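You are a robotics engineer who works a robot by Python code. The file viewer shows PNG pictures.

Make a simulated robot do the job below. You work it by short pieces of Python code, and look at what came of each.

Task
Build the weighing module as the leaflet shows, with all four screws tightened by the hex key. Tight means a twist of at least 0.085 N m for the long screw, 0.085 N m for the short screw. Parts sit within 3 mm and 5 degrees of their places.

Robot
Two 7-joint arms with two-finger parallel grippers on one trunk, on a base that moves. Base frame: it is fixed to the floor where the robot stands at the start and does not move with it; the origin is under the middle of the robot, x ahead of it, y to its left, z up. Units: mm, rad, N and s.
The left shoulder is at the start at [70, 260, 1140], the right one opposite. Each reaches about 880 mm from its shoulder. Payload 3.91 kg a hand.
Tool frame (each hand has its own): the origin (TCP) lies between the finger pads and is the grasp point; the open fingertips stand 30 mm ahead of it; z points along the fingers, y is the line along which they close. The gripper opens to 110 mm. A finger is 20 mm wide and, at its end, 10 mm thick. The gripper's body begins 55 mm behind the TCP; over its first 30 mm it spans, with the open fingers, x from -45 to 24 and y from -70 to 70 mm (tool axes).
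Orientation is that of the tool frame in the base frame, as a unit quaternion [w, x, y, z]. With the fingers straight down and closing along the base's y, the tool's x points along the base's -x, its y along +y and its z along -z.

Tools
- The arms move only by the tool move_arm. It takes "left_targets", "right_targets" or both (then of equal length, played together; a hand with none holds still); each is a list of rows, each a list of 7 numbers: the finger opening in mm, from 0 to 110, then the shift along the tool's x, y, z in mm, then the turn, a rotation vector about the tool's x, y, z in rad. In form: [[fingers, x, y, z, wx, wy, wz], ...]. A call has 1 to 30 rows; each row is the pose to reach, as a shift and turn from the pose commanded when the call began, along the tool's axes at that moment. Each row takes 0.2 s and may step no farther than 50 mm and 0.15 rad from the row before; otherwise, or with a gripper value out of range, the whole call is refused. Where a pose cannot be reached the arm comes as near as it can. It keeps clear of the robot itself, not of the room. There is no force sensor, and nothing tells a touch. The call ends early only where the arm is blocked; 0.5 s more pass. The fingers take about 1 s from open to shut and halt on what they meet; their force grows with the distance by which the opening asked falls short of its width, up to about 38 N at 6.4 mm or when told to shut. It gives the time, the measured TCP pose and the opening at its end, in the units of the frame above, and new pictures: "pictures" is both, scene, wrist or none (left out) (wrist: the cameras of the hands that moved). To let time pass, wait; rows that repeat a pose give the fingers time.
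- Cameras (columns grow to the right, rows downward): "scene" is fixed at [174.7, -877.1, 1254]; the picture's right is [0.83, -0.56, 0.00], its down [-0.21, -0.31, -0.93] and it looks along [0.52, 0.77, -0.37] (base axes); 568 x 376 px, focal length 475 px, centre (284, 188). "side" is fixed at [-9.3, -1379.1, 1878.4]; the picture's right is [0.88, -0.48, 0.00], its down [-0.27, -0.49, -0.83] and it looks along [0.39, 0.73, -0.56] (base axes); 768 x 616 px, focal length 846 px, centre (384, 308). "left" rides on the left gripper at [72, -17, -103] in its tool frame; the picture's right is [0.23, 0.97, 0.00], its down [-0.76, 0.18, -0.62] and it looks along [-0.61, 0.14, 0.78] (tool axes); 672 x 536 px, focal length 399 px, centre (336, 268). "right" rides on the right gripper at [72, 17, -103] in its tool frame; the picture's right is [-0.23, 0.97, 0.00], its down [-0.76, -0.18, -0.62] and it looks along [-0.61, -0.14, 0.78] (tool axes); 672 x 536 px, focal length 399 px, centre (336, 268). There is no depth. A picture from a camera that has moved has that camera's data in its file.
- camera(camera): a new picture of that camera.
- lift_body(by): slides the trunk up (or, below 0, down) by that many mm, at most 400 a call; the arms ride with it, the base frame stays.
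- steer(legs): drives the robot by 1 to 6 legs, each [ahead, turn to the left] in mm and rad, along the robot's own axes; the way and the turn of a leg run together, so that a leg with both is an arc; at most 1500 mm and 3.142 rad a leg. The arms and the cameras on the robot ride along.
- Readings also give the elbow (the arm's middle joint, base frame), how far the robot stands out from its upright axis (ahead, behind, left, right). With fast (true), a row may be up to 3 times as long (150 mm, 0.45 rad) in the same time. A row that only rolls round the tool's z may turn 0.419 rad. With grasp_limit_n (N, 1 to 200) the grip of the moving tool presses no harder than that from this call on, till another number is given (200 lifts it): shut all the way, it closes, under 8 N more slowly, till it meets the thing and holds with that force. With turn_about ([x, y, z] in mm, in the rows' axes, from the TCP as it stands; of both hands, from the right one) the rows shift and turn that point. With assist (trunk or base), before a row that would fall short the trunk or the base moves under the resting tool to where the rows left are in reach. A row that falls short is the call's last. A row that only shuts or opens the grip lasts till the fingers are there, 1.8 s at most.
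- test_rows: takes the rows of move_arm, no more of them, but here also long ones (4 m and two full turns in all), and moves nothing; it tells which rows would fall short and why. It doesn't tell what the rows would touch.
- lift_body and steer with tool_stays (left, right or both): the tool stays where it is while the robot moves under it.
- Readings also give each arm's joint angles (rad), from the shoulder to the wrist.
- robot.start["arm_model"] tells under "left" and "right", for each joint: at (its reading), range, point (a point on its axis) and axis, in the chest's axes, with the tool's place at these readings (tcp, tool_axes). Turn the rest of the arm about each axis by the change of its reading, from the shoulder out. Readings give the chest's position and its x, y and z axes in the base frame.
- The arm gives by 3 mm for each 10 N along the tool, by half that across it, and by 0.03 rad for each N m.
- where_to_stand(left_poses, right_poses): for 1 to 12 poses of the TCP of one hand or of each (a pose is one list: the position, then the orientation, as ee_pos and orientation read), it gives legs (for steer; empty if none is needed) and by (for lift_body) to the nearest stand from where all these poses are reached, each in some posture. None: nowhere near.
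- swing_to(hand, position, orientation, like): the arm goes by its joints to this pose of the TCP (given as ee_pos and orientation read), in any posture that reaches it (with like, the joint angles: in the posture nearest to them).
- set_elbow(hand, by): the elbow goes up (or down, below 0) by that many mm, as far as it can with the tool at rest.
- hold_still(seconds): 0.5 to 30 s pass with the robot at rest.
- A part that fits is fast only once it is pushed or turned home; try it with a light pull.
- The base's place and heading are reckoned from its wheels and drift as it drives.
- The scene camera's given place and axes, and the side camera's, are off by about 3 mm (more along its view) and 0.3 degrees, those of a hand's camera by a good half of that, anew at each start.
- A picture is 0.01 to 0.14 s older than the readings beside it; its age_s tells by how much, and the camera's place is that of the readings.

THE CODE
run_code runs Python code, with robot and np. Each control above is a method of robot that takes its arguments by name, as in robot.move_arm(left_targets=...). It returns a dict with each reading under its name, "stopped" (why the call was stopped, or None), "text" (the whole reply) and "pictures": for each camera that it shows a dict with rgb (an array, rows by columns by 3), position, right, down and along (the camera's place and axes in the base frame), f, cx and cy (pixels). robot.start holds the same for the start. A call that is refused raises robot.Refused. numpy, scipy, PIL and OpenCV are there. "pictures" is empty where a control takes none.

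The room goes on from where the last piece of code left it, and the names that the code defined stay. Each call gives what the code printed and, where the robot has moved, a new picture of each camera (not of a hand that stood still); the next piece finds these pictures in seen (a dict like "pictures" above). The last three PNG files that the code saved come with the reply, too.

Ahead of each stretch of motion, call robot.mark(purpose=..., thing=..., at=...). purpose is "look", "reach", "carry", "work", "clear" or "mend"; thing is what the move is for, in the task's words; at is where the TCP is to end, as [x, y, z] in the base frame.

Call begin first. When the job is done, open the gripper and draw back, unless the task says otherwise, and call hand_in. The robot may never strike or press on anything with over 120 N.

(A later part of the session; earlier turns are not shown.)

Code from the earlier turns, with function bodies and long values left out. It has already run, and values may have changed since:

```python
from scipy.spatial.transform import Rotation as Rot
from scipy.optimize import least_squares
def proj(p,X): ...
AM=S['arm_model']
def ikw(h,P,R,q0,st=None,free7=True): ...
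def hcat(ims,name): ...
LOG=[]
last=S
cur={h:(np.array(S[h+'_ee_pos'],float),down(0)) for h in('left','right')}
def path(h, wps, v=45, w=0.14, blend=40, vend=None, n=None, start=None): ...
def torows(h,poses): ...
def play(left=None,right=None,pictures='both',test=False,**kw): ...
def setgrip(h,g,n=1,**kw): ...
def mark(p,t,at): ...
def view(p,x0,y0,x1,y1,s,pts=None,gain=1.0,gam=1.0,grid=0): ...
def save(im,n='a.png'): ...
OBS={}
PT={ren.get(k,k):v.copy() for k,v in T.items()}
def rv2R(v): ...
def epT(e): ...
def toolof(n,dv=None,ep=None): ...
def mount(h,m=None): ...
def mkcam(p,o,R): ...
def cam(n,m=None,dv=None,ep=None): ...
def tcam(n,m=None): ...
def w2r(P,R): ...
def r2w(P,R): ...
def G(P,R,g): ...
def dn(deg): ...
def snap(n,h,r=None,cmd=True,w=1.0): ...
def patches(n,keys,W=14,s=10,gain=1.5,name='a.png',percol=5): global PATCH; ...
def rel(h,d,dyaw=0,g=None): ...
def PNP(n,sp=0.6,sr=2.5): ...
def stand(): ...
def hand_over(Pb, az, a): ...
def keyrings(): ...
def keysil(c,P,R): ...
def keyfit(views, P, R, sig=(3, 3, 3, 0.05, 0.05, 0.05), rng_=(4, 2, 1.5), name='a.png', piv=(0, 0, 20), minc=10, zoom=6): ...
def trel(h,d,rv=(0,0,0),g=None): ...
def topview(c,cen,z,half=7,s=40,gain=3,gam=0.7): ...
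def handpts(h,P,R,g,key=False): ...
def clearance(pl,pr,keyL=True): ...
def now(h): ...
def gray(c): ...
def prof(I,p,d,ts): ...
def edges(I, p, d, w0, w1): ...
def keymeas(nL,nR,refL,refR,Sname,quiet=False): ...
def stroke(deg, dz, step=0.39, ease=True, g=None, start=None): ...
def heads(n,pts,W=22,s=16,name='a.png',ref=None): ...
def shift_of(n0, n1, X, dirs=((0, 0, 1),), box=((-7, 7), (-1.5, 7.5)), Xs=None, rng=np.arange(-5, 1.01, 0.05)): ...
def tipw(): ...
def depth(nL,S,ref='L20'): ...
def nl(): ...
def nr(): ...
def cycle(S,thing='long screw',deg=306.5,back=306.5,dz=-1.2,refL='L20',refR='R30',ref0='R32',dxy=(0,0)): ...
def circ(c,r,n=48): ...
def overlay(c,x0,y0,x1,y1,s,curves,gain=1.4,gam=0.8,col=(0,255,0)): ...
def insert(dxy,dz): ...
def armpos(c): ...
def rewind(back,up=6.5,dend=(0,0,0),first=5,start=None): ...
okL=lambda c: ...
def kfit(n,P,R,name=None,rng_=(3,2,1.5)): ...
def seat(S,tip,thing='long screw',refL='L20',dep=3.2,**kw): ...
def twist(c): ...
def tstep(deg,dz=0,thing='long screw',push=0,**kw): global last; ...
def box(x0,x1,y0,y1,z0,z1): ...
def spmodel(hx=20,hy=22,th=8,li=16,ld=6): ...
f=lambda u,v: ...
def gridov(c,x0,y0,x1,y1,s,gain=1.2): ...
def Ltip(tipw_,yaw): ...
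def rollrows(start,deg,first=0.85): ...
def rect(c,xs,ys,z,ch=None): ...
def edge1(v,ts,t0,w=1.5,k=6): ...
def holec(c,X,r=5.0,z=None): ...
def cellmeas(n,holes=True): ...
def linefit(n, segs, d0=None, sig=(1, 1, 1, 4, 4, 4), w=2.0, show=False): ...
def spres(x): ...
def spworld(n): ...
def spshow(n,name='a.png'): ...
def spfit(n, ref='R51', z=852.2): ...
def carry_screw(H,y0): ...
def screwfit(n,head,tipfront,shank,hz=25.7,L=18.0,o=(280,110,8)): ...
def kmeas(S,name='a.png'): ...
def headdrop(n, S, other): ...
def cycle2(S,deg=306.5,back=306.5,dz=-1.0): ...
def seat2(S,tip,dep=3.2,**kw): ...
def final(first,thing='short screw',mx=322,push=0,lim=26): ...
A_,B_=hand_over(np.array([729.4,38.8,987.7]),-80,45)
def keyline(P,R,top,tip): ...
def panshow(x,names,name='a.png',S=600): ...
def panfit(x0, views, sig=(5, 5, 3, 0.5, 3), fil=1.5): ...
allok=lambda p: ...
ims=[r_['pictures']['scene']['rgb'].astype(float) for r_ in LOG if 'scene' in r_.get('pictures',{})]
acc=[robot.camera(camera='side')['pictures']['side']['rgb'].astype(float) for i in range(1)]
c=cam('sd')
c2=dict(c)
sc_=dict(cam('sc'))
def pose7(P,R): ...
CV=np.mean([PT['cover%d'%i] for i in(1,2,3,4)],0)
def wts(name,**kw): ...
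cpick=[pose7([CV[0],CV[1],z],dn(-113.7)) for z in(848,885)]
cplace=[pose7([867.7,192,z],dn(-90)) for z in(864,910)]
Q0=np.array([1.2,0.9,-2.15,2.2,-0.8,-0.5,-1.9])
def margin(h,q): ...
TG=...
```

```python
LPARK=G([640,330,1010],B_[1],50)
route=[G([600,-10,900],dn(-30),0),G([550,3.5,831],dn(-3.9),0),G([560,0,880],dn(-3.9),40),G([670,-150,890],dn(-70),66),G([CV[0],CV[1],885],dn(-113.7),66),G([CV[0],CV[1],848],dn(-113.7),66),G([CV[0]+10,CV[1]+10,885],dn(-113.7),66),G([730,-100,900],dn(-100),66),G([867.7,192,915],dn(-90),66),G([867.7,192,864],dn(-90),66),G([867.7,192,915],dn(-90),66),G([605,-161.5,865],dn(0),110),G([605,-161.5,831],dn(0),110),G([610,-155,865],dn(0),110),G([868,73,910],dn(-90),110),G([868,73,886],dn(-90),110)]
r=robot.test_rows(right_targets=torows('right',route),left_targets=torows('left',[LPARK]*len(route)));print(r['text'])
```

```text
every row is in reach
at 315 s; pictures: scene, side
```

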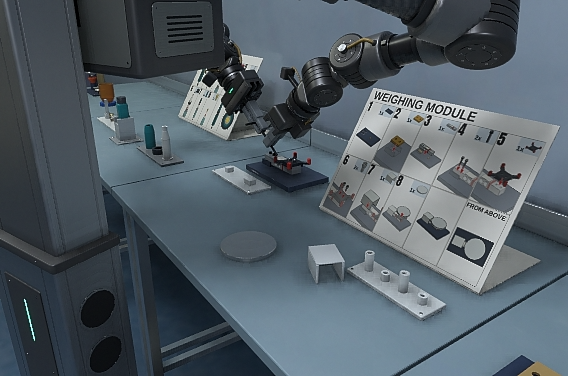

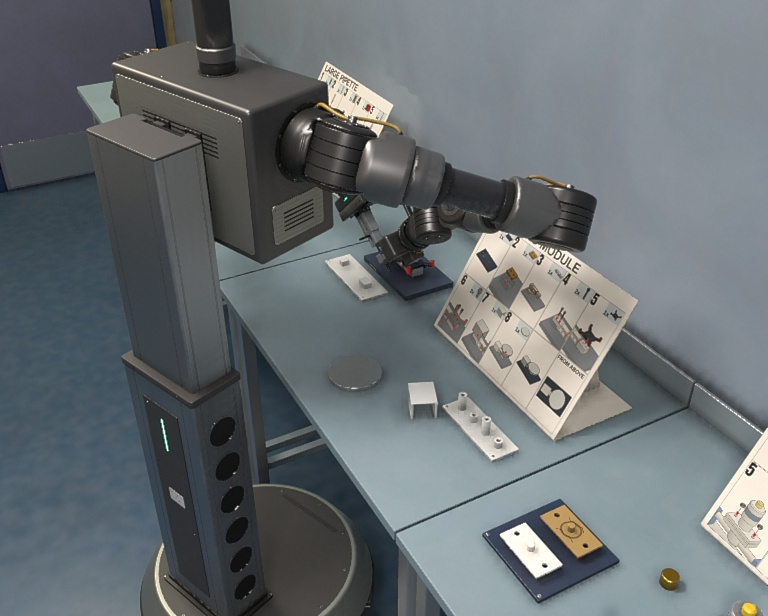

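```python
t_,Rm=mount('left',None)
for Pw in([660,230,1060],[700,260,1040],[720,290,1020],[700,300,1000],[680,290,980],[720,330,1000]):
    c=mkcam(cam('L69'),np.array(Pw)+B_[1]@t_,B_[1]@Rm);lp=G(Pw,B_[1],60)
    print(Pw,proj(c,np.array([[868,192,850],[868,97,868],[868,40,868.]])).round().tolist(),min(clearance([lp],route[8:11]+route[-2:],keyL=False)),ikw('left',*lp[:2],np.array(last['left_joint angles']),stand())[:2])
print(PT['keytip'],PT['keybend'],PT['keyshort'])
```

```text
[660, 230, 1060] [[382.0, 304.0], [313.0, 248.0], [282.0, 214.0]] 121 (array([ 1.25,  0.94, -1.45,  2.22, -0.89,  0.17,  2.62]), np.float64(0.0003))
[700, 260, 1040] [[365.0, 265.0], [292.0, 206.0], [260.0, 172.0]] 83 (array([ 1.25,  0.9 , -1.47,  2.01, -0.91,  0.26,  2.48]), np.float64(0.0006))
[720, 290, 1020] [[339.0, 235.0], [264.0, 176.0], [232.0, 142.0]] 72 (array([ 1.25,  0.89, -1.5 ,  1.85, -0.91,  0.34,  2.35]), np.float64(0.0))
[700, 300, 1000] [[310.0, 249.0], [237.0, 189.0], [206.0, 155.0]] 94 (array([ 1.2 ,  0.93, -1.52,  1.87, -0.89,  0.32,  2.3 ]), np.float64(0.0))
[680, 290, 980] [[294.0, 277.0], [222.0, 215.0], [192.0, 180.0]] 107 (array([ 1.15,  0.95, -1.53,  1.92, -0.85,  0.27,  2.29]), np.float64(0.0))
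[720, 330, 1000] [[296.0, 212.0], [224.0, 154.0], [193.0, 121.0]] 96 (array([ 1.24,  0.91, -1.53,  1.73, -0.93,  0.41,  2.22]), np.float64(0.0))
[587.4    1.72 801.03] [493.72   0.57 804.29] [493.1  -25.35 800.85]
at 315 s; pictures: none, as the robot has not moved
```

```python
PLw,RLw=r2w(*cur['left'])
mark('clear','hex key',w2r(PLw,RLw)[0])
r=setgrip('left',26,pictures='none',grasp_limit_n=200)
pl=path('left',[G(PLw-55*RLw[:,2],RLw,40),G([700,270,1035],RLw,80)],v=32,blend=24)
KH=np.array([550.2,3.6,830.0])
pr=[now('right')]*2+path('right',[G(KH+[8,-2,42],dn(-3.9),0),G(KH+[0,0,14],dn(-3.9),0),G(KH+[0,0,2.5],dn(-3.9),0)],v=24,w=0.135,blend=20)+[G(KH,dn(-3.9),0)]
print(len(pl),len(pr),clearance(pl,pr,keyL=False))
print(np.round([min((r2w(p,R)[0]+r2w(p,R)[1]@k)[2] for k in([-37,0,29.5],[55,0,29.5],[55,-33,29.5])) for p,R,g in pr],0))
mark('carry','hex key',pr[-1][0])
r=play(left=pl,right=pr,pictures='wrist')
snap('R66','right')
hcat([view(cam('R66'),136,0,536,400,1.8,None,gain=1.6,gam=0.85),view(cam('R26'),136,0,536,400,1.8,None,gain=1.6,gam=0.85)],'a.png')
```

```text
t 315.9 stopped None chest [363.1, -49.0, 1335.1] [363.7, -53.6, 0.374]
  left [732.8  44.9 993.1] err [-0.06  1.09  2.25] rot(mrad) [0.59 4.81 2.47] w 26.3 q [1.133, 0.382, -1.532, 1.967, -0.829, -0.178, 2.724] elbow [597.8, 443.5, 1182.4]
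9 18 [30, 62, 86, 98, 114, 136, 160, 182, 188, 184, 181, 181, 183, 189, 198, 200, 201, 201]
[921. 921. 917. 910. 902. 895. 888. 881. 875. 868. 862. 856. 850. 843. 826. 810. 803. 800.]
t 319.9 stopped None chest [363.1, -49.8, 1331.7] [363.7, -53.6, 0.374]
  left [ 703.1  273.2 1039.2] err [0.98 0.54 2.94] rot(mrad) [ 1.49  3.35 -1.38] w 79.4 q [1.244, 0.922, -1.449, 1.993, -0.93, 0.284, 2.45] elbow [457.7, 568.7, 1253.3]
  right [554.2   6.  831.7] err [-0.08  0.66  0.67] rot(mrad) [ 1.05 -0.26  2.59] w 4.6 q [1.131, -0.246, -2.222, 2.005, -1.262, -0.609, -1.986] elbow [780.0, -44.1, 1160.9]
R66 cam-cur [-1.57  0.92  1.14] meas-cur [-0.08  0.66  0.67]
at 320 s; pictures: scene, right, left, side, a.png
```

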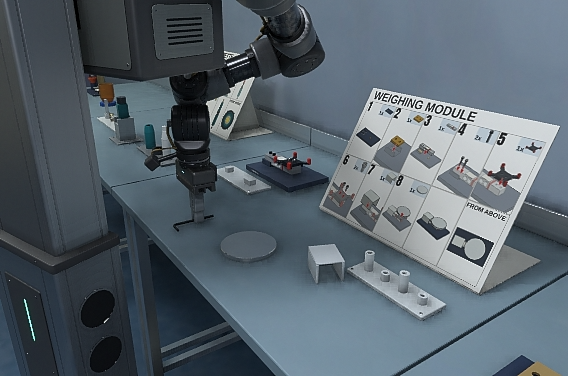

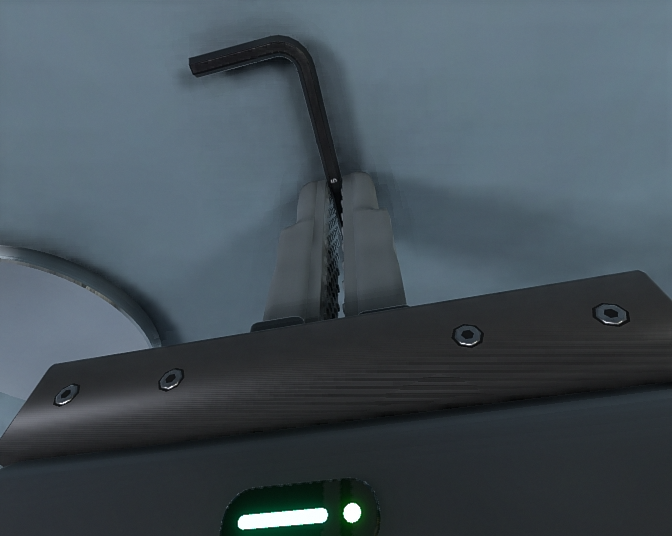

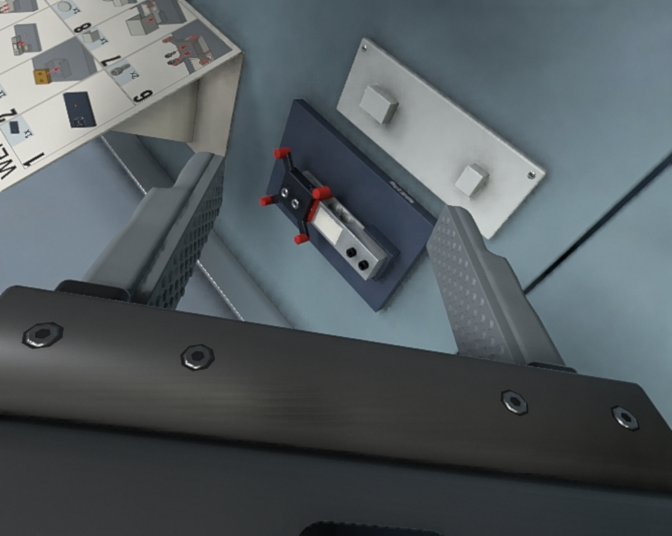

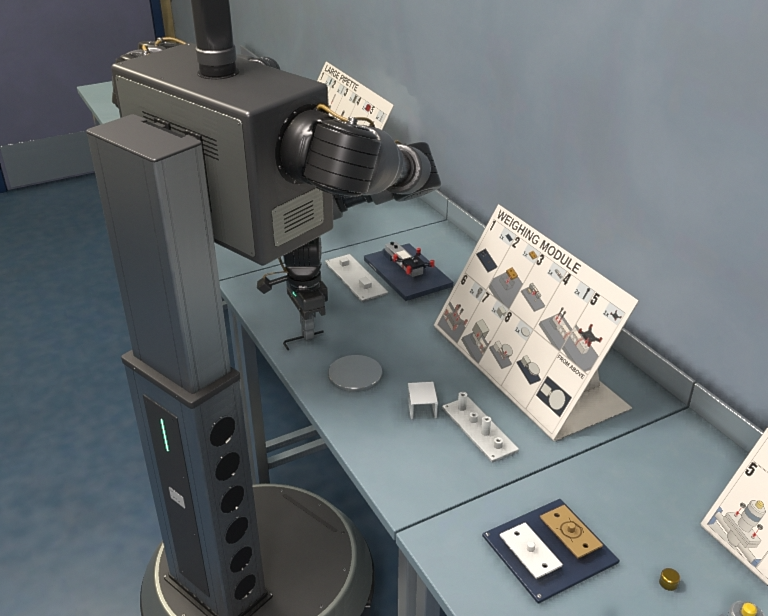

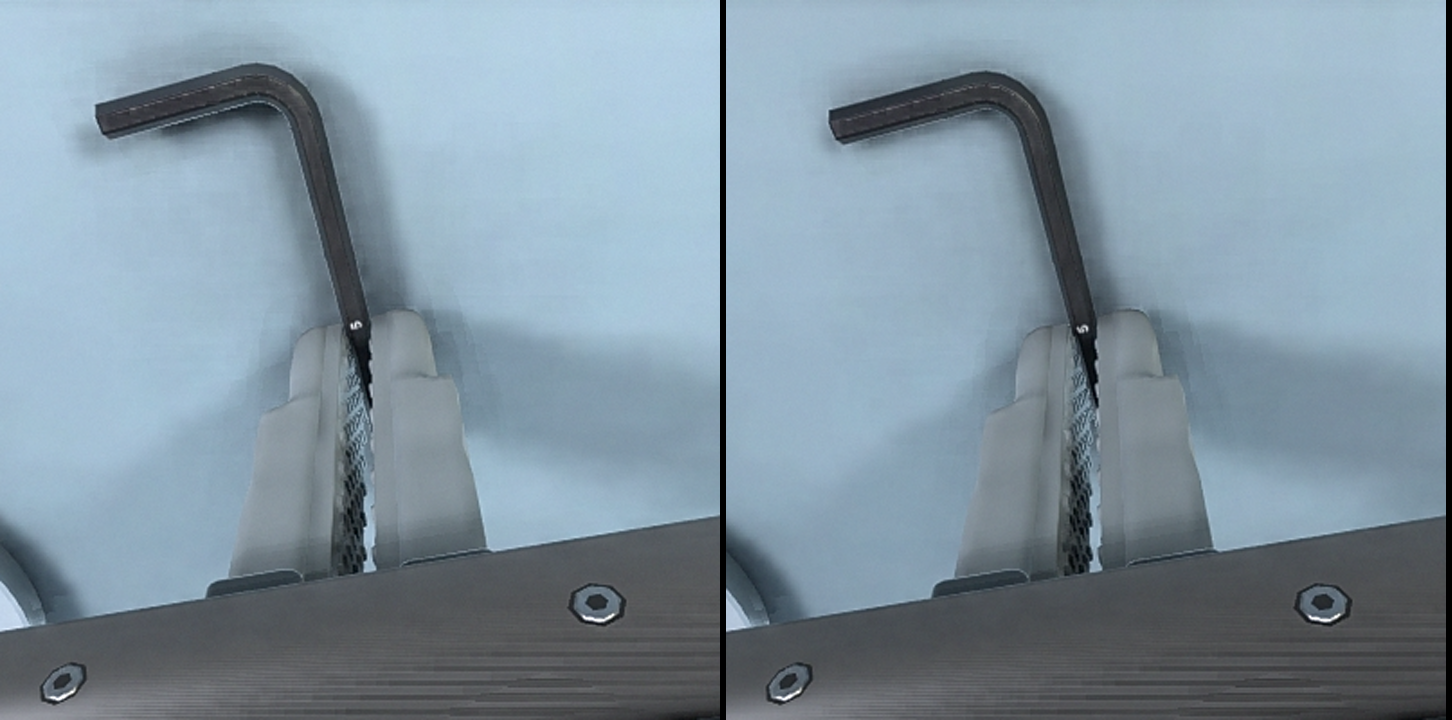

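```python
mark('carry','hex key',rel('right',[0,0,-1.0])[0])
r=play(right=[rel('right',[0,0,-1.0]),rel('right',[0,0,-1.0],g=20)],pictures='none')
YC=-113.7;CG=np.array([CV[0]+0.8,CV[1]+1.8,853.0])-[0,0.8,0.3]
pr=path('right',[G([552,2,862],dn(-6),26),G([668,-135,884],dn(-62),56),G(CG+[0,0,32],dn(YC),68),G(CG+[0,0,3],dn(YC),68)],v=34,w=0.135,blend=22)+[G(CG,dn(YC),68)]
print(len(pr),np.round([r2w(p,R)[0] for p,R,g in pr],0).astype(int).tolist())
r=play(right=pr,test=True)
```

```text
t 320.6 stopped None chest [363.2, -49.9, 1331.7] [363.7, -53.6, 0.374]
  right [553.3   5.7 830.5] err [-0.98  0.36  0.47] rot(mrad) [ 1.05 -0.26  2.59] w 20.6 q [1.127, -0.244, -2.224, 2.0, -1.26, -0.611, -1.991] elbow [778.7, -43.5, 1159.0]
19 [[551, 3, 847], [560, -7, 864], [575, -25, 866], [590, -43, 869], [606, -61, 872], [621, -79, 875], [636, -97, 878], [651, -115, 881], [666, -133, 884], [666, -158, 884], [663, -183, 884], [660, -210, 884], [658, -235, 884], [655, -261, 884], [652, -286, 885], [650, -311, 883], [649, -314, 865], [649, -314, 856], [649, -314, 853]]
19 rows: every row is in reach
at 321 s; pictures: scene, right, side
```

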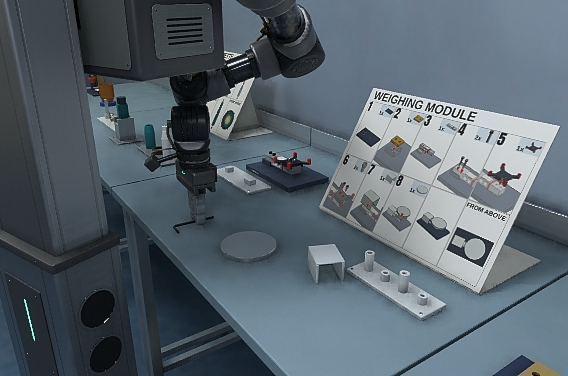

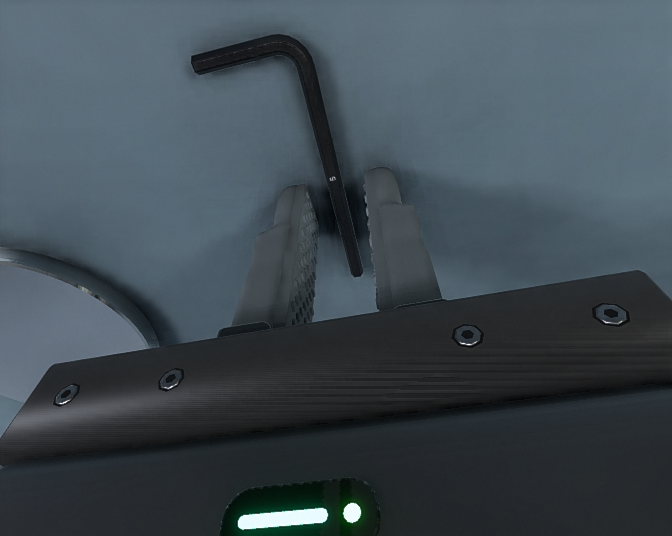

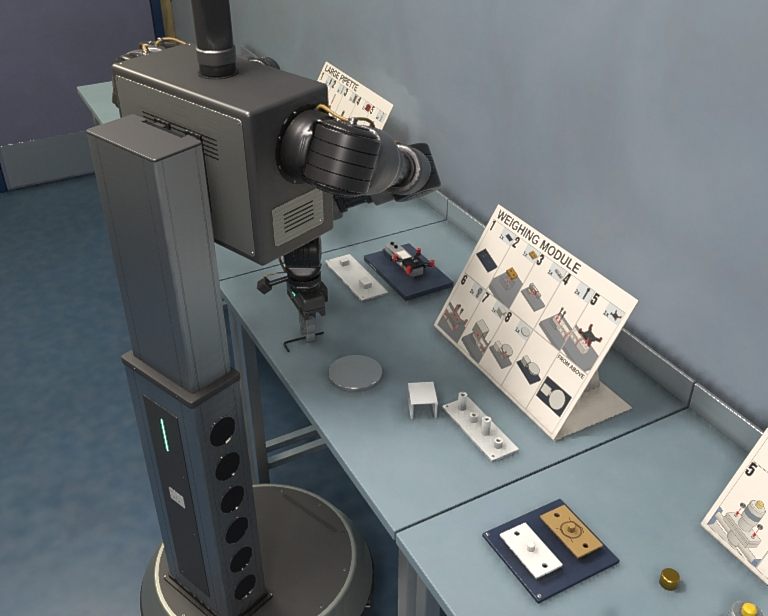

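```python
pr=path('right',[G([552,2,862],dn(-6),26),G([672,-135,886],dn(-62),56),G(CG+[4,8,34],dn(YC),68),G(CG+[0,0,24],dn(YC),68)],v=34,w=0.135,blend=16)
mark('reach','cover',w2r(CG,np.eye(3))[0])
r=play(right=pr,pictures='wrist')
snap('R67','right');c=cam('R67')
top=np.array([PT['cover%d'%i] for i in(1,2,3,4,1)]);bot=top*[1,1,0]+[0,0,799.8]
save(overlay(c,136,0,556,340,3,[top,bot[:2],np.array([top[0],bot[0]]),np.array([top[1],bot[1]])],gain=1.3,gam=0.9),'a.png')
```

```text
t 324.8 stopped None chest [364.0, -49.8, 1332.0] [363.7, -53.6, 0.374]
  right [ 659.2 -311.1  877.8] err [3.32 0.91 0.39] rot(mrad) [-3.15  3.14  4.71] w 68.6 q [1.082, 1.086, -2.175, 2.463, -0.942, -0.913, -1.23] elbow [799.1, -506.8, 1222.8]
R67 cam-cur [1.   0.44 1.01] meas-cur [3.32 0.91 0.39]
at 325 s; pictures: scene, right, side, a.png
```

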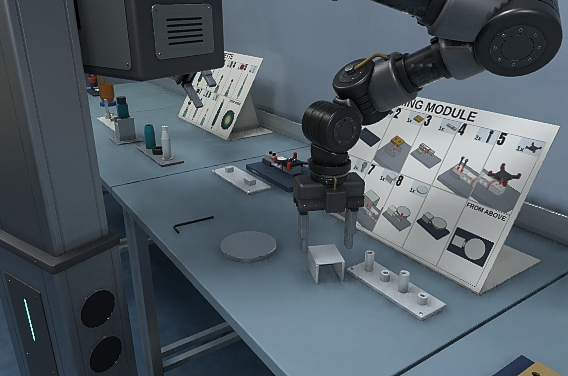

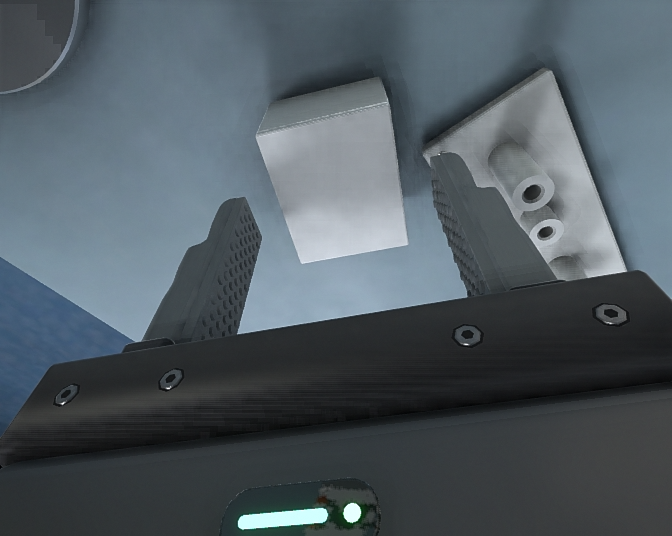

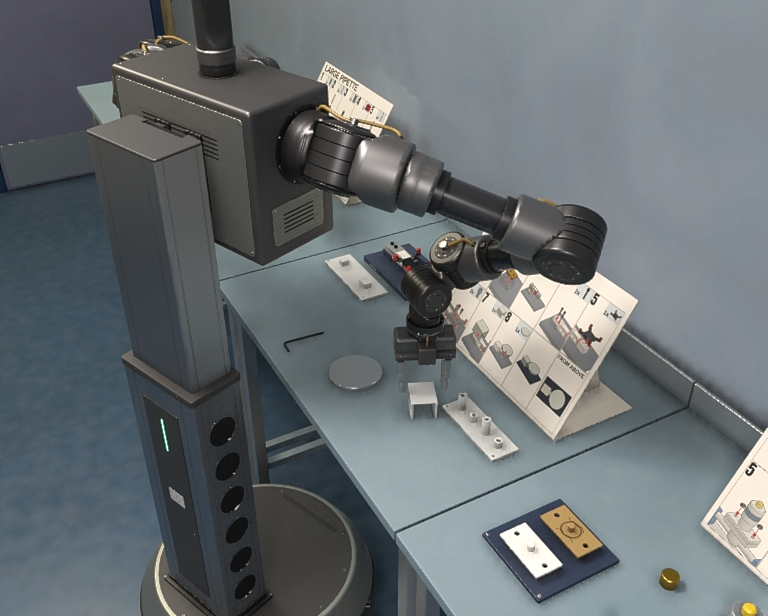

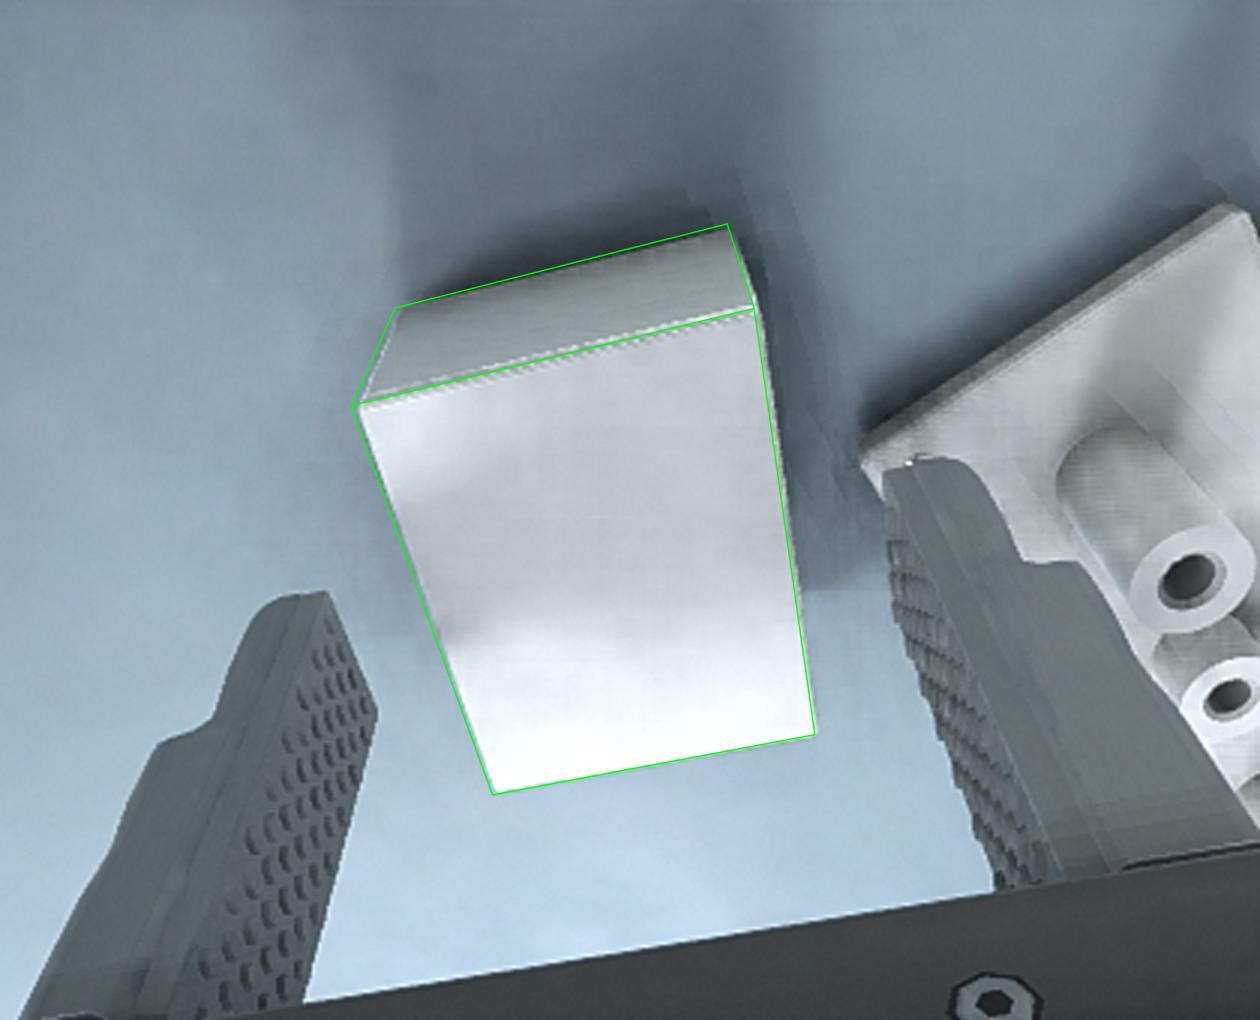

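```python
for k,(u,v) in {'cover1':(357,406),'cover2':(759,309),'cover3':(816,734),'cover4':(495,794)}.items(): OBS[('R67',k)]=(136+u/3,v/3,0.5)
Pt,Rt=PNP('R67',1.2,4)
e=Rt.T@(np.array([CV[0],CV[1],Pt[2]])-Pt);print('centre in tool',e)
d=Rt[:,1]*e[1]*0.7;d[2]=0
pr=[rel('right',d*f+[0,0,dz],g=g) for f,dz,g in((0.6,-6,66),(1,-16,62),(1,-22.5,59),(1,-24,57))]
mark('reach','cover',pr[-1][0])
r=play(right=pr+[(pr[-1][0],pr[-1][1],0)],pictures='wrist')
snap('R68','right');c=cam('R68')
save(view(c,186,40,486,300,4,None,gain=1.3,gam=0.9),'a.png')
ims=[]
for n in('R0','R1','sc','sd'):
    c=cam(n);q=proj(c,np.array([PT['cover3'],PT['cover4'],PT['cover3']-[0,0,40],PT['cover4']-[0,0,40]]));lo=np.clip(q.min(0)-12,0,None).astype(int);hi=(q.max(0)+12).astype(int)
    if hi[0]<=c['rgb'].shape[1] and hi[1]<=c['rgb'].shape[0]: ims.append(view(c,lo[0],lo[1],hi[0],hi[1],min(450/(hi[0]-lo[0]),450/(hi[1]-lo[1])),q,gain=1.3,gam=0.9))
hcat(ims,'b.png')
```

```text
R67 tool [ 650.58 -313.53  877.71] yaw -113.37 tilt [-2.   -2.77] | -cmd [1.17 0.93 1.01] [-2.77  2.01  5.73] maxres 0.7
centre in tool [-2.55 -1.05  0.01]
t 326.9 stopped None chest [364.0, -49.5, 1331.9] [363.7, -53.6, 0.374]
  right [ 656.9 -309.   855. ] err [1.7  2.7  1.59] rot(mrad) [-3.15  3.14  4.71] w 49.3 q [0.995, 1.089, -2.136, 2.386, -0.841, -0.922, -1.358] elbow [788.0, -509.0, 1210.5]
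R68 cam-cur [1.07 2.08 1.82] meas-cur [1.7  2.7  1.59]
at 327 s; pictures: scene, right, side, a.png, b.png
```

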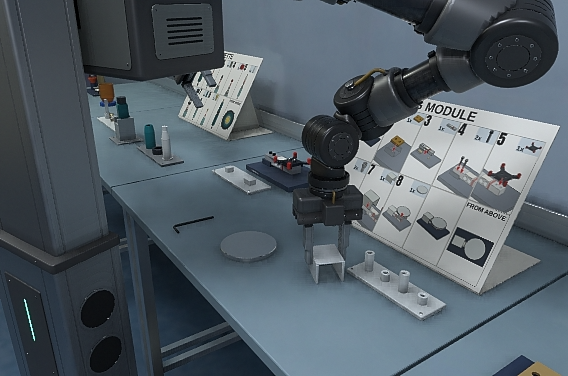

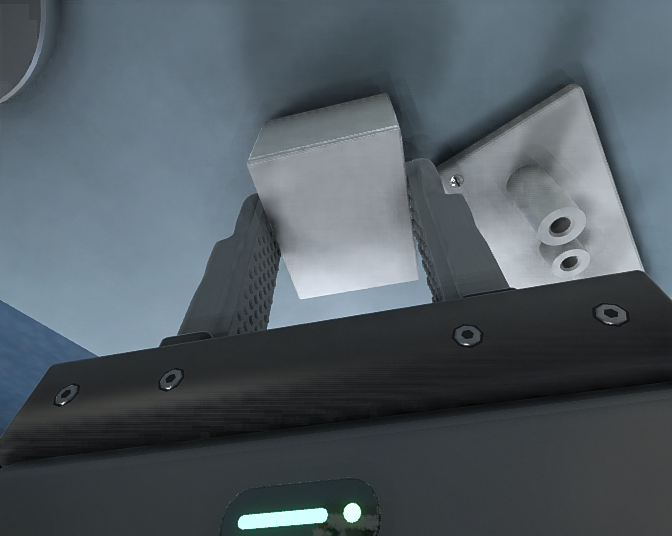

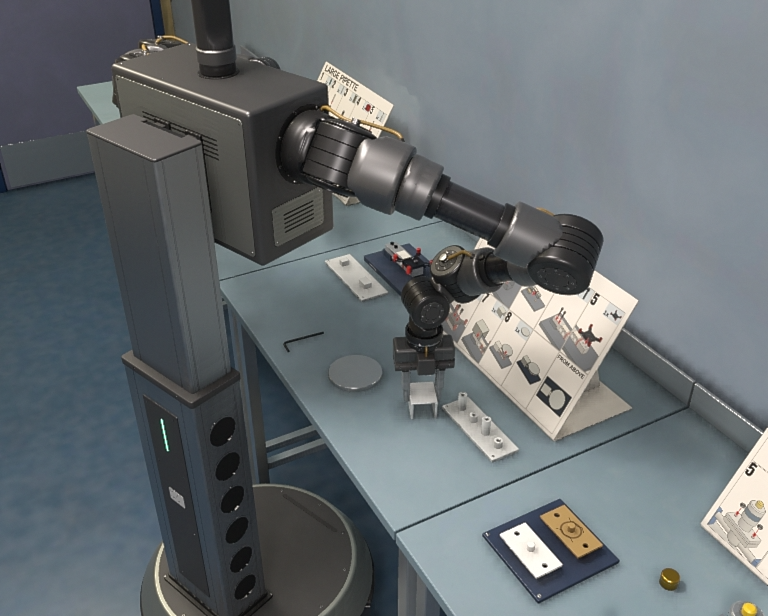

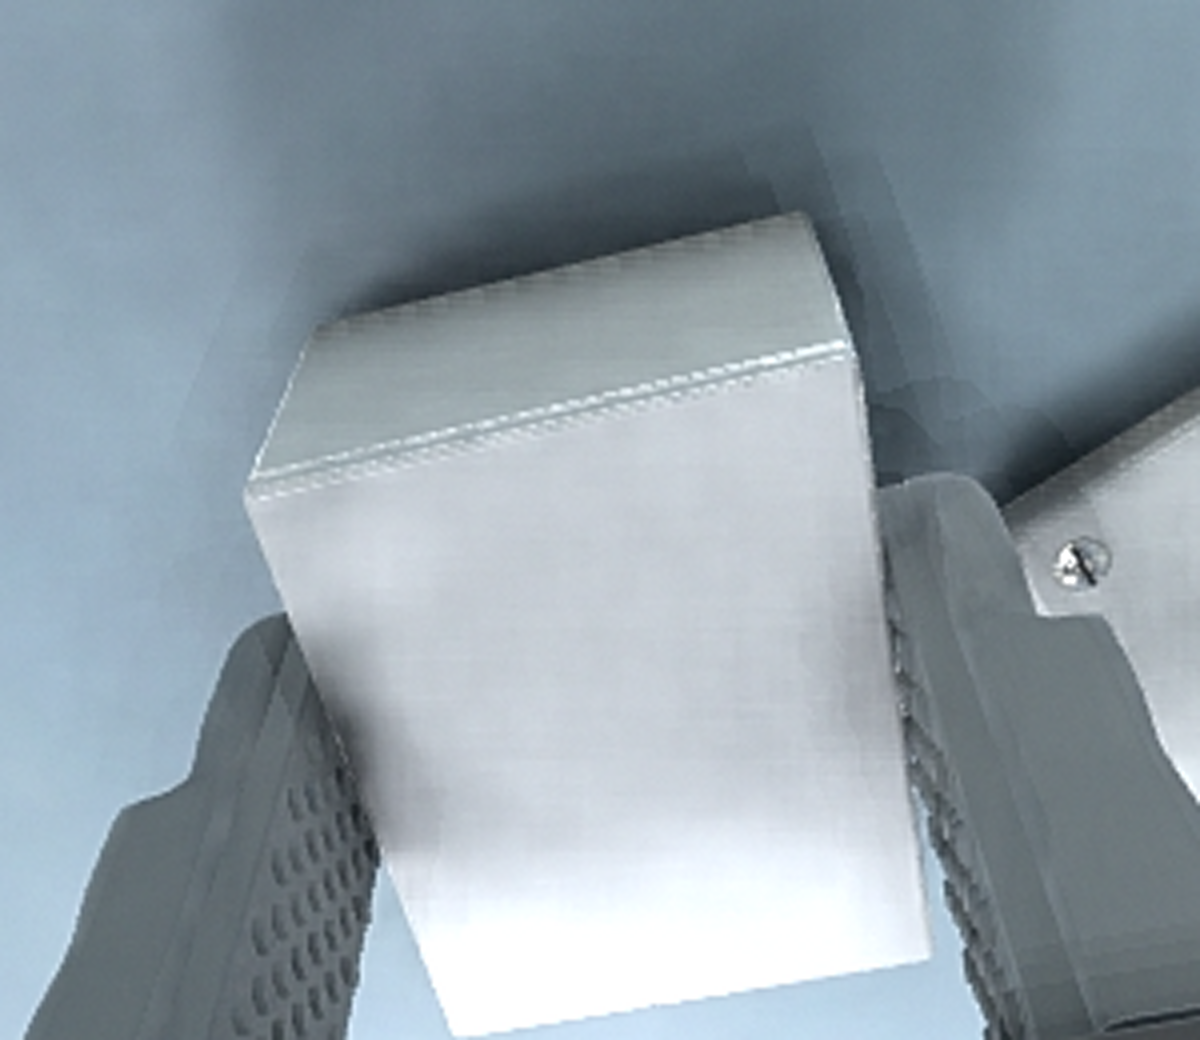

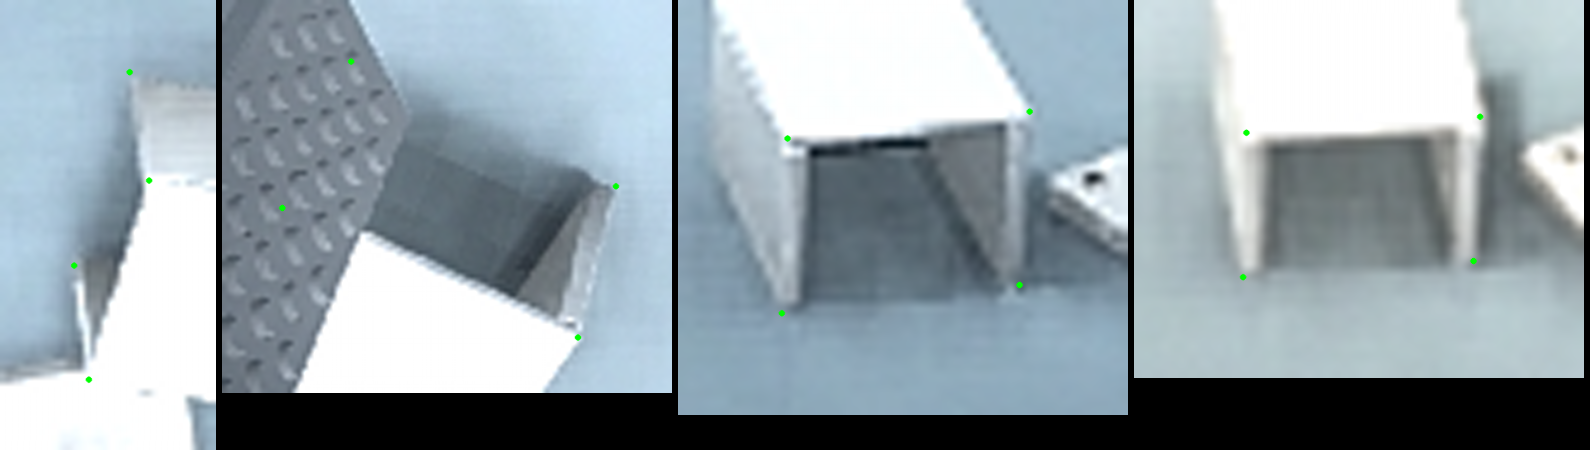

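```python
tc=tcam('R68');z=lambda u,v:np.array([186+u/4,40+v/4])
ob={'c1':([-1,1,0],z(243,490)),'c2':([1,1,0],z(858,349)),'c3':([1,-1,0],z(931,958)),'c4':([-1,-1,0],z(455,1037)),'b1':([-1,1,-1],z(315,326)),'b2':([1,1,-1],z(806,209))}
R0s=dn(-90).T;Pt,Rt=toolof('R68');P0s=Rt.T@(CV-Pt);print(P0s)
def cres(x):
    R=R0s@rv2R(x[3:6]/1000);P=P0s+x[:3];dim=np.array([24.8,30.85,38.8])+x[6:9]
    return np.r_[np.concatenate([(proj(tc,P+R@(np.array(X)*dim))-uv)/0.4 for X,uv in ob.values()]),x/[3,3,1.0,4,4,6,0.15,0.3,0.6]]
s=least_squares(cres,np.zeros(9));print(s.x,np.abs(s.fun).max())
CVT=(P0s+s.x[:3],R0s@rv2R(s.x[3:6]/1000));CDIM=np.array([24.8,30.85,38.8])+s.x[6:9];print(CVT[0],CDIM)
print({k:np.round(PT[k],2).tolist() for k in PT if k.startswith('pk')})
PK=[847.9,887.9,174.6,215.5,816.2,830.1]
ims=[]
for n in('L20','L23','L24','R13','R21'):
    c=cam(n);m=box(*PK);q=proj(c,np.concatenate(m));lo=np.clip(q.min(0)-8,0,None).astype(int);hi=(q.max(0)+8).astype(int)
    ims.append(overlay(c,lo[0],lo[1],hi[0],hi[1],min(620/(hi[0]-lo[0]),620/(hi[1]-lo[1])),m,gain=2.2,gam=0.8))
hcat(ims[:3],'a.png');hcat(ims[3:],'b.png')
```

```text
[-3.01  0.2  14.82]
[-0.07 -0.14  0.9  -2.01  0.13 -4.97 -0.11 -0.05  0.23] 1.8177479890448467
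[-3.09  0.05 15.72] [24.69 30.8  39.03]
{'pk BNo': [847.93, 216.05, 830.25], 'pk BFo': [887.49, 216.39, 830.22], 'pk FNo': [848.23, 175.47, 830.43], 'pk FFo': [887.96, 175.59, 830.22], 'pk FNi': [851.17, 175.83, 830.24], 'pk FFi': [884.57, 175.62, 830.19], 'pk BNi': [851.3, 211.5, 830.27], 'pk BFi': [884.47, 211.65, 830.06], 'pk h2': [867.89, 202.45, 816.41], 'pk h1': [867.95, 184.4, 816.31], 'pk BNlow': [848.12, 216.05, 816.67], 'pk FNlow': [848.34, 175.52, 816.54]}
at 327 s; pictures: a.png, b.png
```

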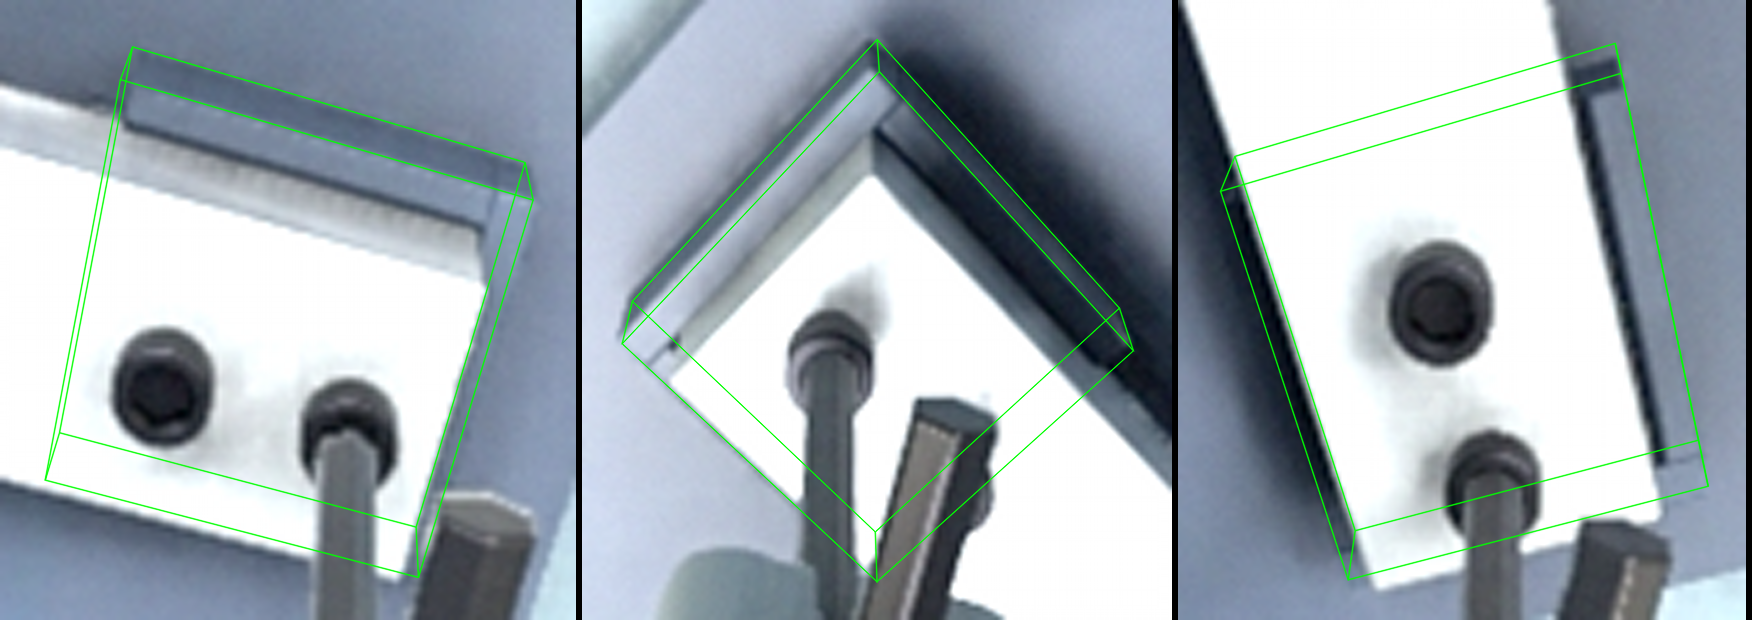

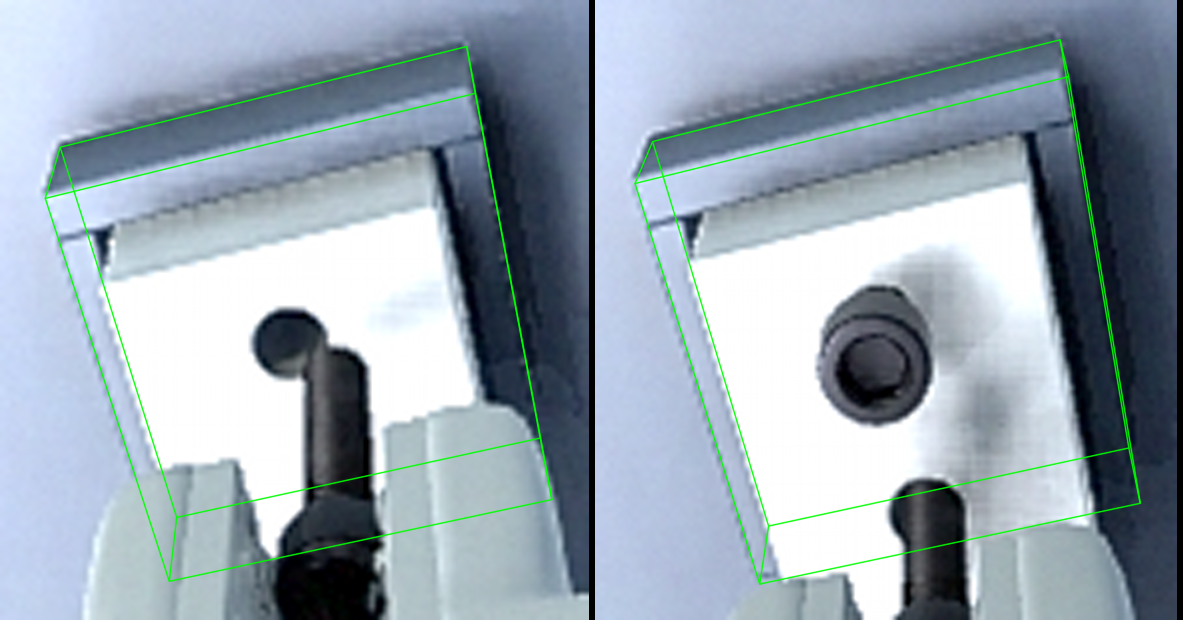

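```python
CTG=np.array([867.85,191.2,816.25])
ROFF=np.array([0.0,2.0,0.4]);T=np.array([867.8,194.3,890.0])-ROFF
Pw=r2w(*cur['right'])[0]
pr=path('right',[G(Pw+[2,2,24],dn(YC),0),G([700,-190,900],dn(-104),0),G([785,60,926],dn(-93),0),G(T+[0,0,36],dn(-90),0),G(T+[0,0,3],dn(-90),0)],v=40,blend=24)+[G(T,dn(-90),0)]
print(len(pr),np.round([r2w(p,R)[0] for p,R,g in pr],0).astype(int).tolist(),min(clearance([now('left')],pr,keyL=False)))
rt=robot.test_rows(right_targets=torows('right',pr));print(rt['text'])
if 'every row' in rt['text']:
    mark('carry','cover',pr[-1][0])
    r=play(right=pr,pictures='both')
    snap('R69','right');snap('L71','left');c=cam('R69')
    def cvbox(P,R): return [P+m@R.T for m in box(-CDIM[0],CDIM[0],-CDIM[1],CDIM[1],-CDIM[2],0)]
    Pt,Rt=toolof('R69')
    BS=[np.array([PT['base c%d'%i] for i in(1,2,3,4,1)])]
    save(overlay(c,86,0,586,340,2.6,cvbox(Pt+Rt@CVT[0],Rt@CVT[1])+BS,gain=1.5,gam=0.85),'a.png')
```

```text
18 [[651, -311, 872], [664, -279, 883], [679, -243, 890], [693, -208, 897], [706, -171, 902], [719, -134, 906], [732, -96, 910], [745, -58, 914], [757, -23, 917], [770, 15, 921], [783, 52, 925], [802, 87, 926], [823, 120, 926], [843, 152, 926], [863, 185, 925], [868, 192, 904], [868, 192, 893], [868, 192, 890]] 75
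every row is in reach
t 330.9 stopped None chest [363.6, -49.5, 1332.0] [363.7, -53.6, 0.374]
  right [870.6 197.2 892.2] err [0.13 0.85 1.45] rot(mrad) [-6.61 -0.22  1.  ] w 49.3 q [1.389, -0.332, -2.133, 0.714, -1.103, 0.25, -1.627] elbow [786.6, -4.1, 1253.3]
R69 cam-cur [0.07 2.91 1.5 ] meas-cur [0.13 0.85 1.45]
L71 cam-cur [0.34 1.04 2.12] meas-cur [1.18 0.74 2.64]
at 331 s; pictures: scene, right, side, a.png
```

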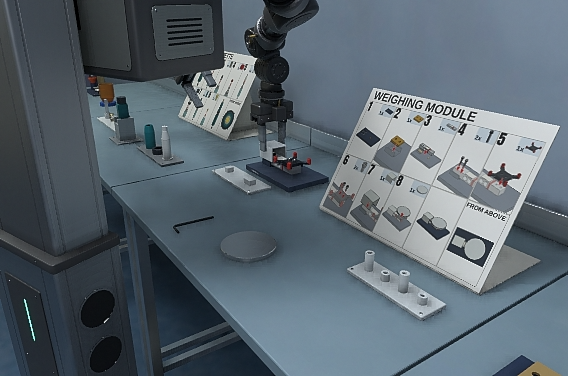

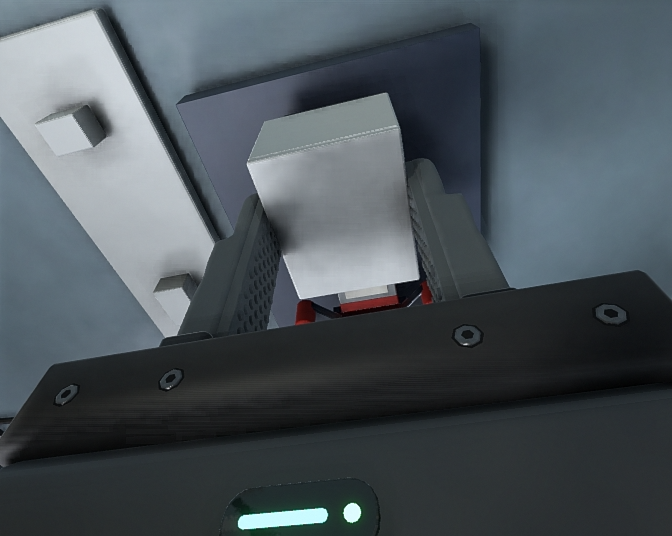

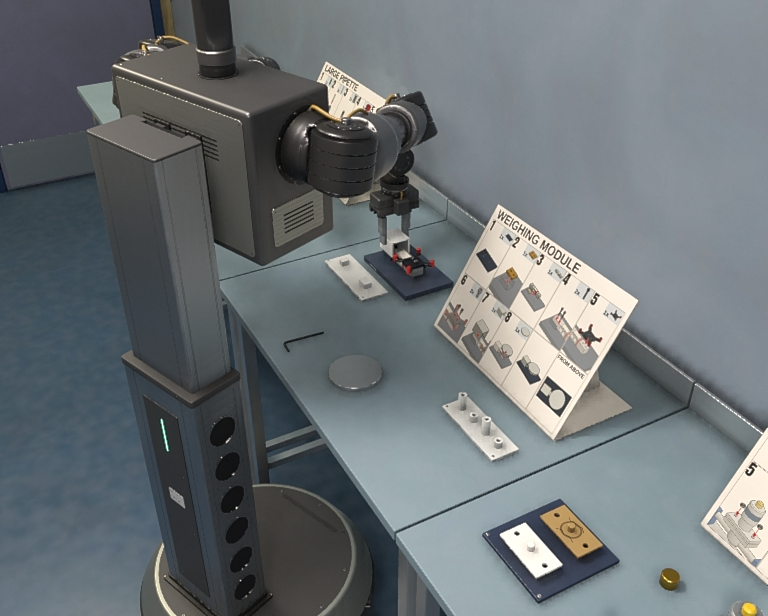

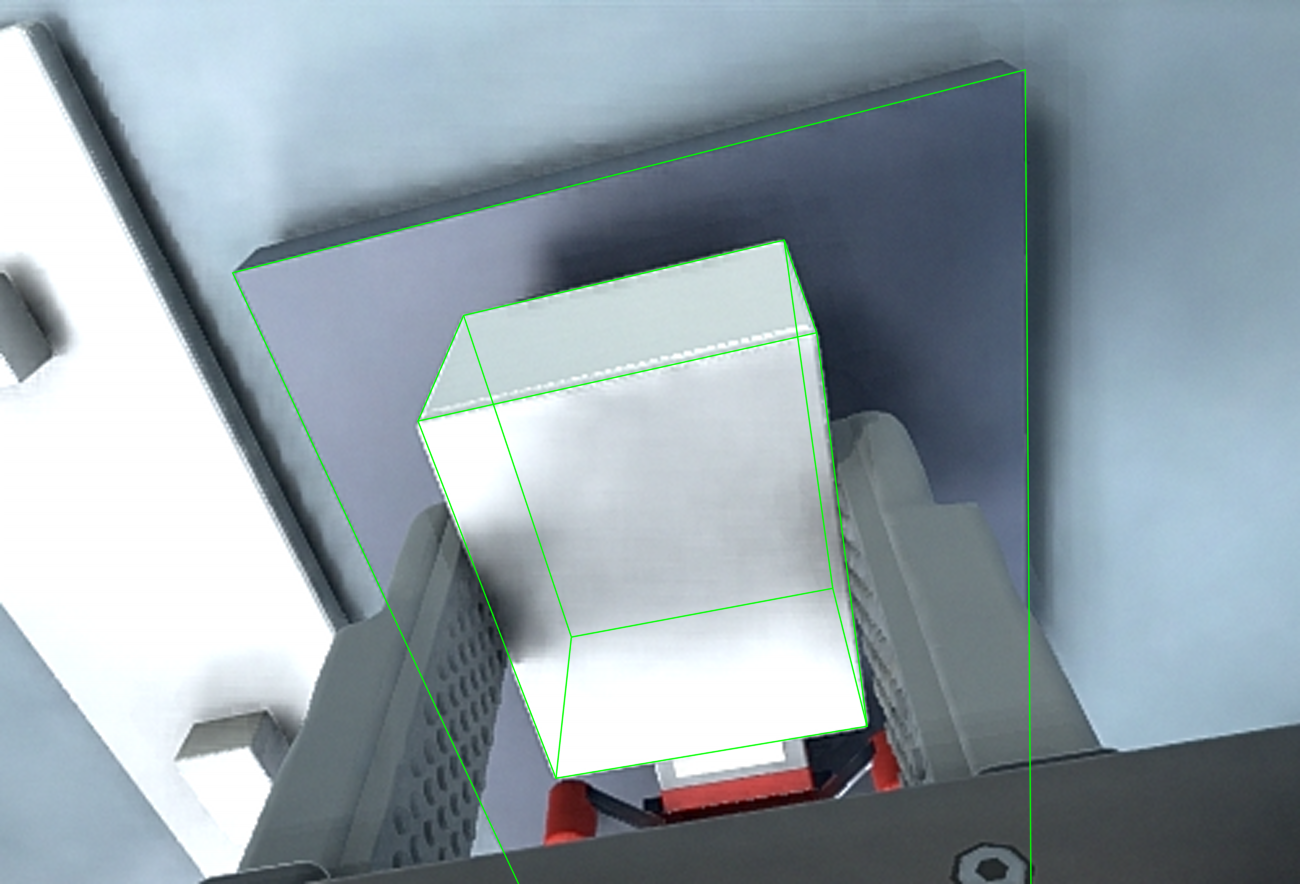

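```python
SEG3=[([806,230.93,816.22],[860,231.05,816.3],2),([890,231.1,816.3],[930,231.2,816.4],2),([803.1,228,816.22],[803.16,172,816.22],1),([932.4,228,816.4],[932.6,140,816.3],1),([855,124.55,844.5],[881,124.55,844.5],1)]
def cvworld(n):
    Pt,Rt=toolof(n);P=Pt+Rt@CVT[0];R=Rt@CVT[1];B0=P+R@[0,0,-CDIM[2]]
    print('rim centre',B0,'to go',CTG-B0,'rot',Rot.from_matrix(R).as_rotvec()*1000);return CTG-B0,Rot.from_matrix(R).as_rotvec()
linefit('R69',SEG3,w=2);d,rv=cvworld('R69')
patches('R69',['base c2','base c3','C bN','C bF'])
```

```text
R69 13 rms 0.22 tool [868.17 193.81 890.66] yaw -89.82 tilt [-0.54 -3.93] -cmd [0.37 1.51 1.06]
rim centre [868.2  190.43 835.92] to go [ -0.35   0.77 -19.67] rot [-5.94  0.67 -1.79]
at 331 s; pictures: a.png
```

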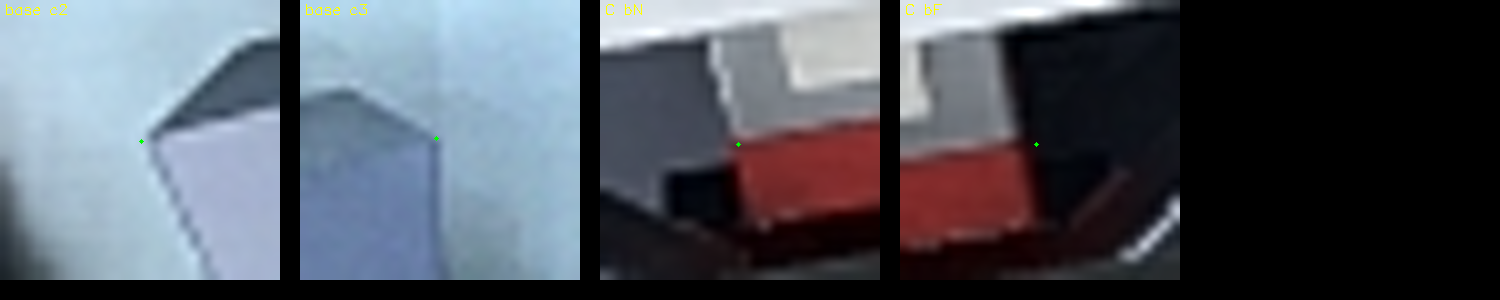

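```python
pr=[rel('right',[-0.2,0.8,dz]) for dz in(-2,-5.5,-10,-15,-18.5,-20.0)]
mark('carry','cover',pr[-1][0])
r=play(right=pr,pictures='both')
snap('R70','right');linefit('R70',SEG3,w=3);linefit('R70',SEG3,w=2);d,rv=cvworld('R70');c=cam('R70');Pt,Rt=toolof('R70')
snap('L72','left');cl=cam('L72')
hcat([overlay(c,136,0,536,340,2.2,cvbox(Pt+Rt@CVT[0],Rt@CVT[1])[:2]+BS,gain=1.5,gam=0.85),view(cl,250,130,450,320,3.9,None,gain=1.6,gam=0.85)],'a.png')
```

```text
t 332.3 stopped None chest [362.7, -50.2, 1331.3] [363.8, -53.6, 0.374]
  right [870.8 199.  872.3] err [0.54 1.83 1.55] rot(mrad) [-3.78 -0.21  1.  ] w 49.3 q [1.339, -0.372, -2.19, 0.609, -1.073, 0.29, -1.656] elbow [773.5, 3.4, 1236.5]
R70 cam-cur [-0.25  4.12  2.11] meas-cur [0.54 1.83 1.55]
R70 9 rms 0.29 tool [867.81 195.5  871.25] yaw -89.81 tilt [-0.23 -3.29] -cmd [0.21 2.4  1.65]
R70 9 rms 0.29 tool [867.8  195.48 871.24] yaw -89.82 tilt [-0.24 -3.28] -cmd [0.2  2.38 1.64]
rim centre [867.85 192.14 816.51] to go [ 0.   -0.94 -0.26] rot [-5.3   0.37 -1.82]
L72 cam-cur [-0.21  0.77  2.44] meas-cur [0.68 0.54 2.94]
at 332 s; pictures: scene, right, side, a.png
```

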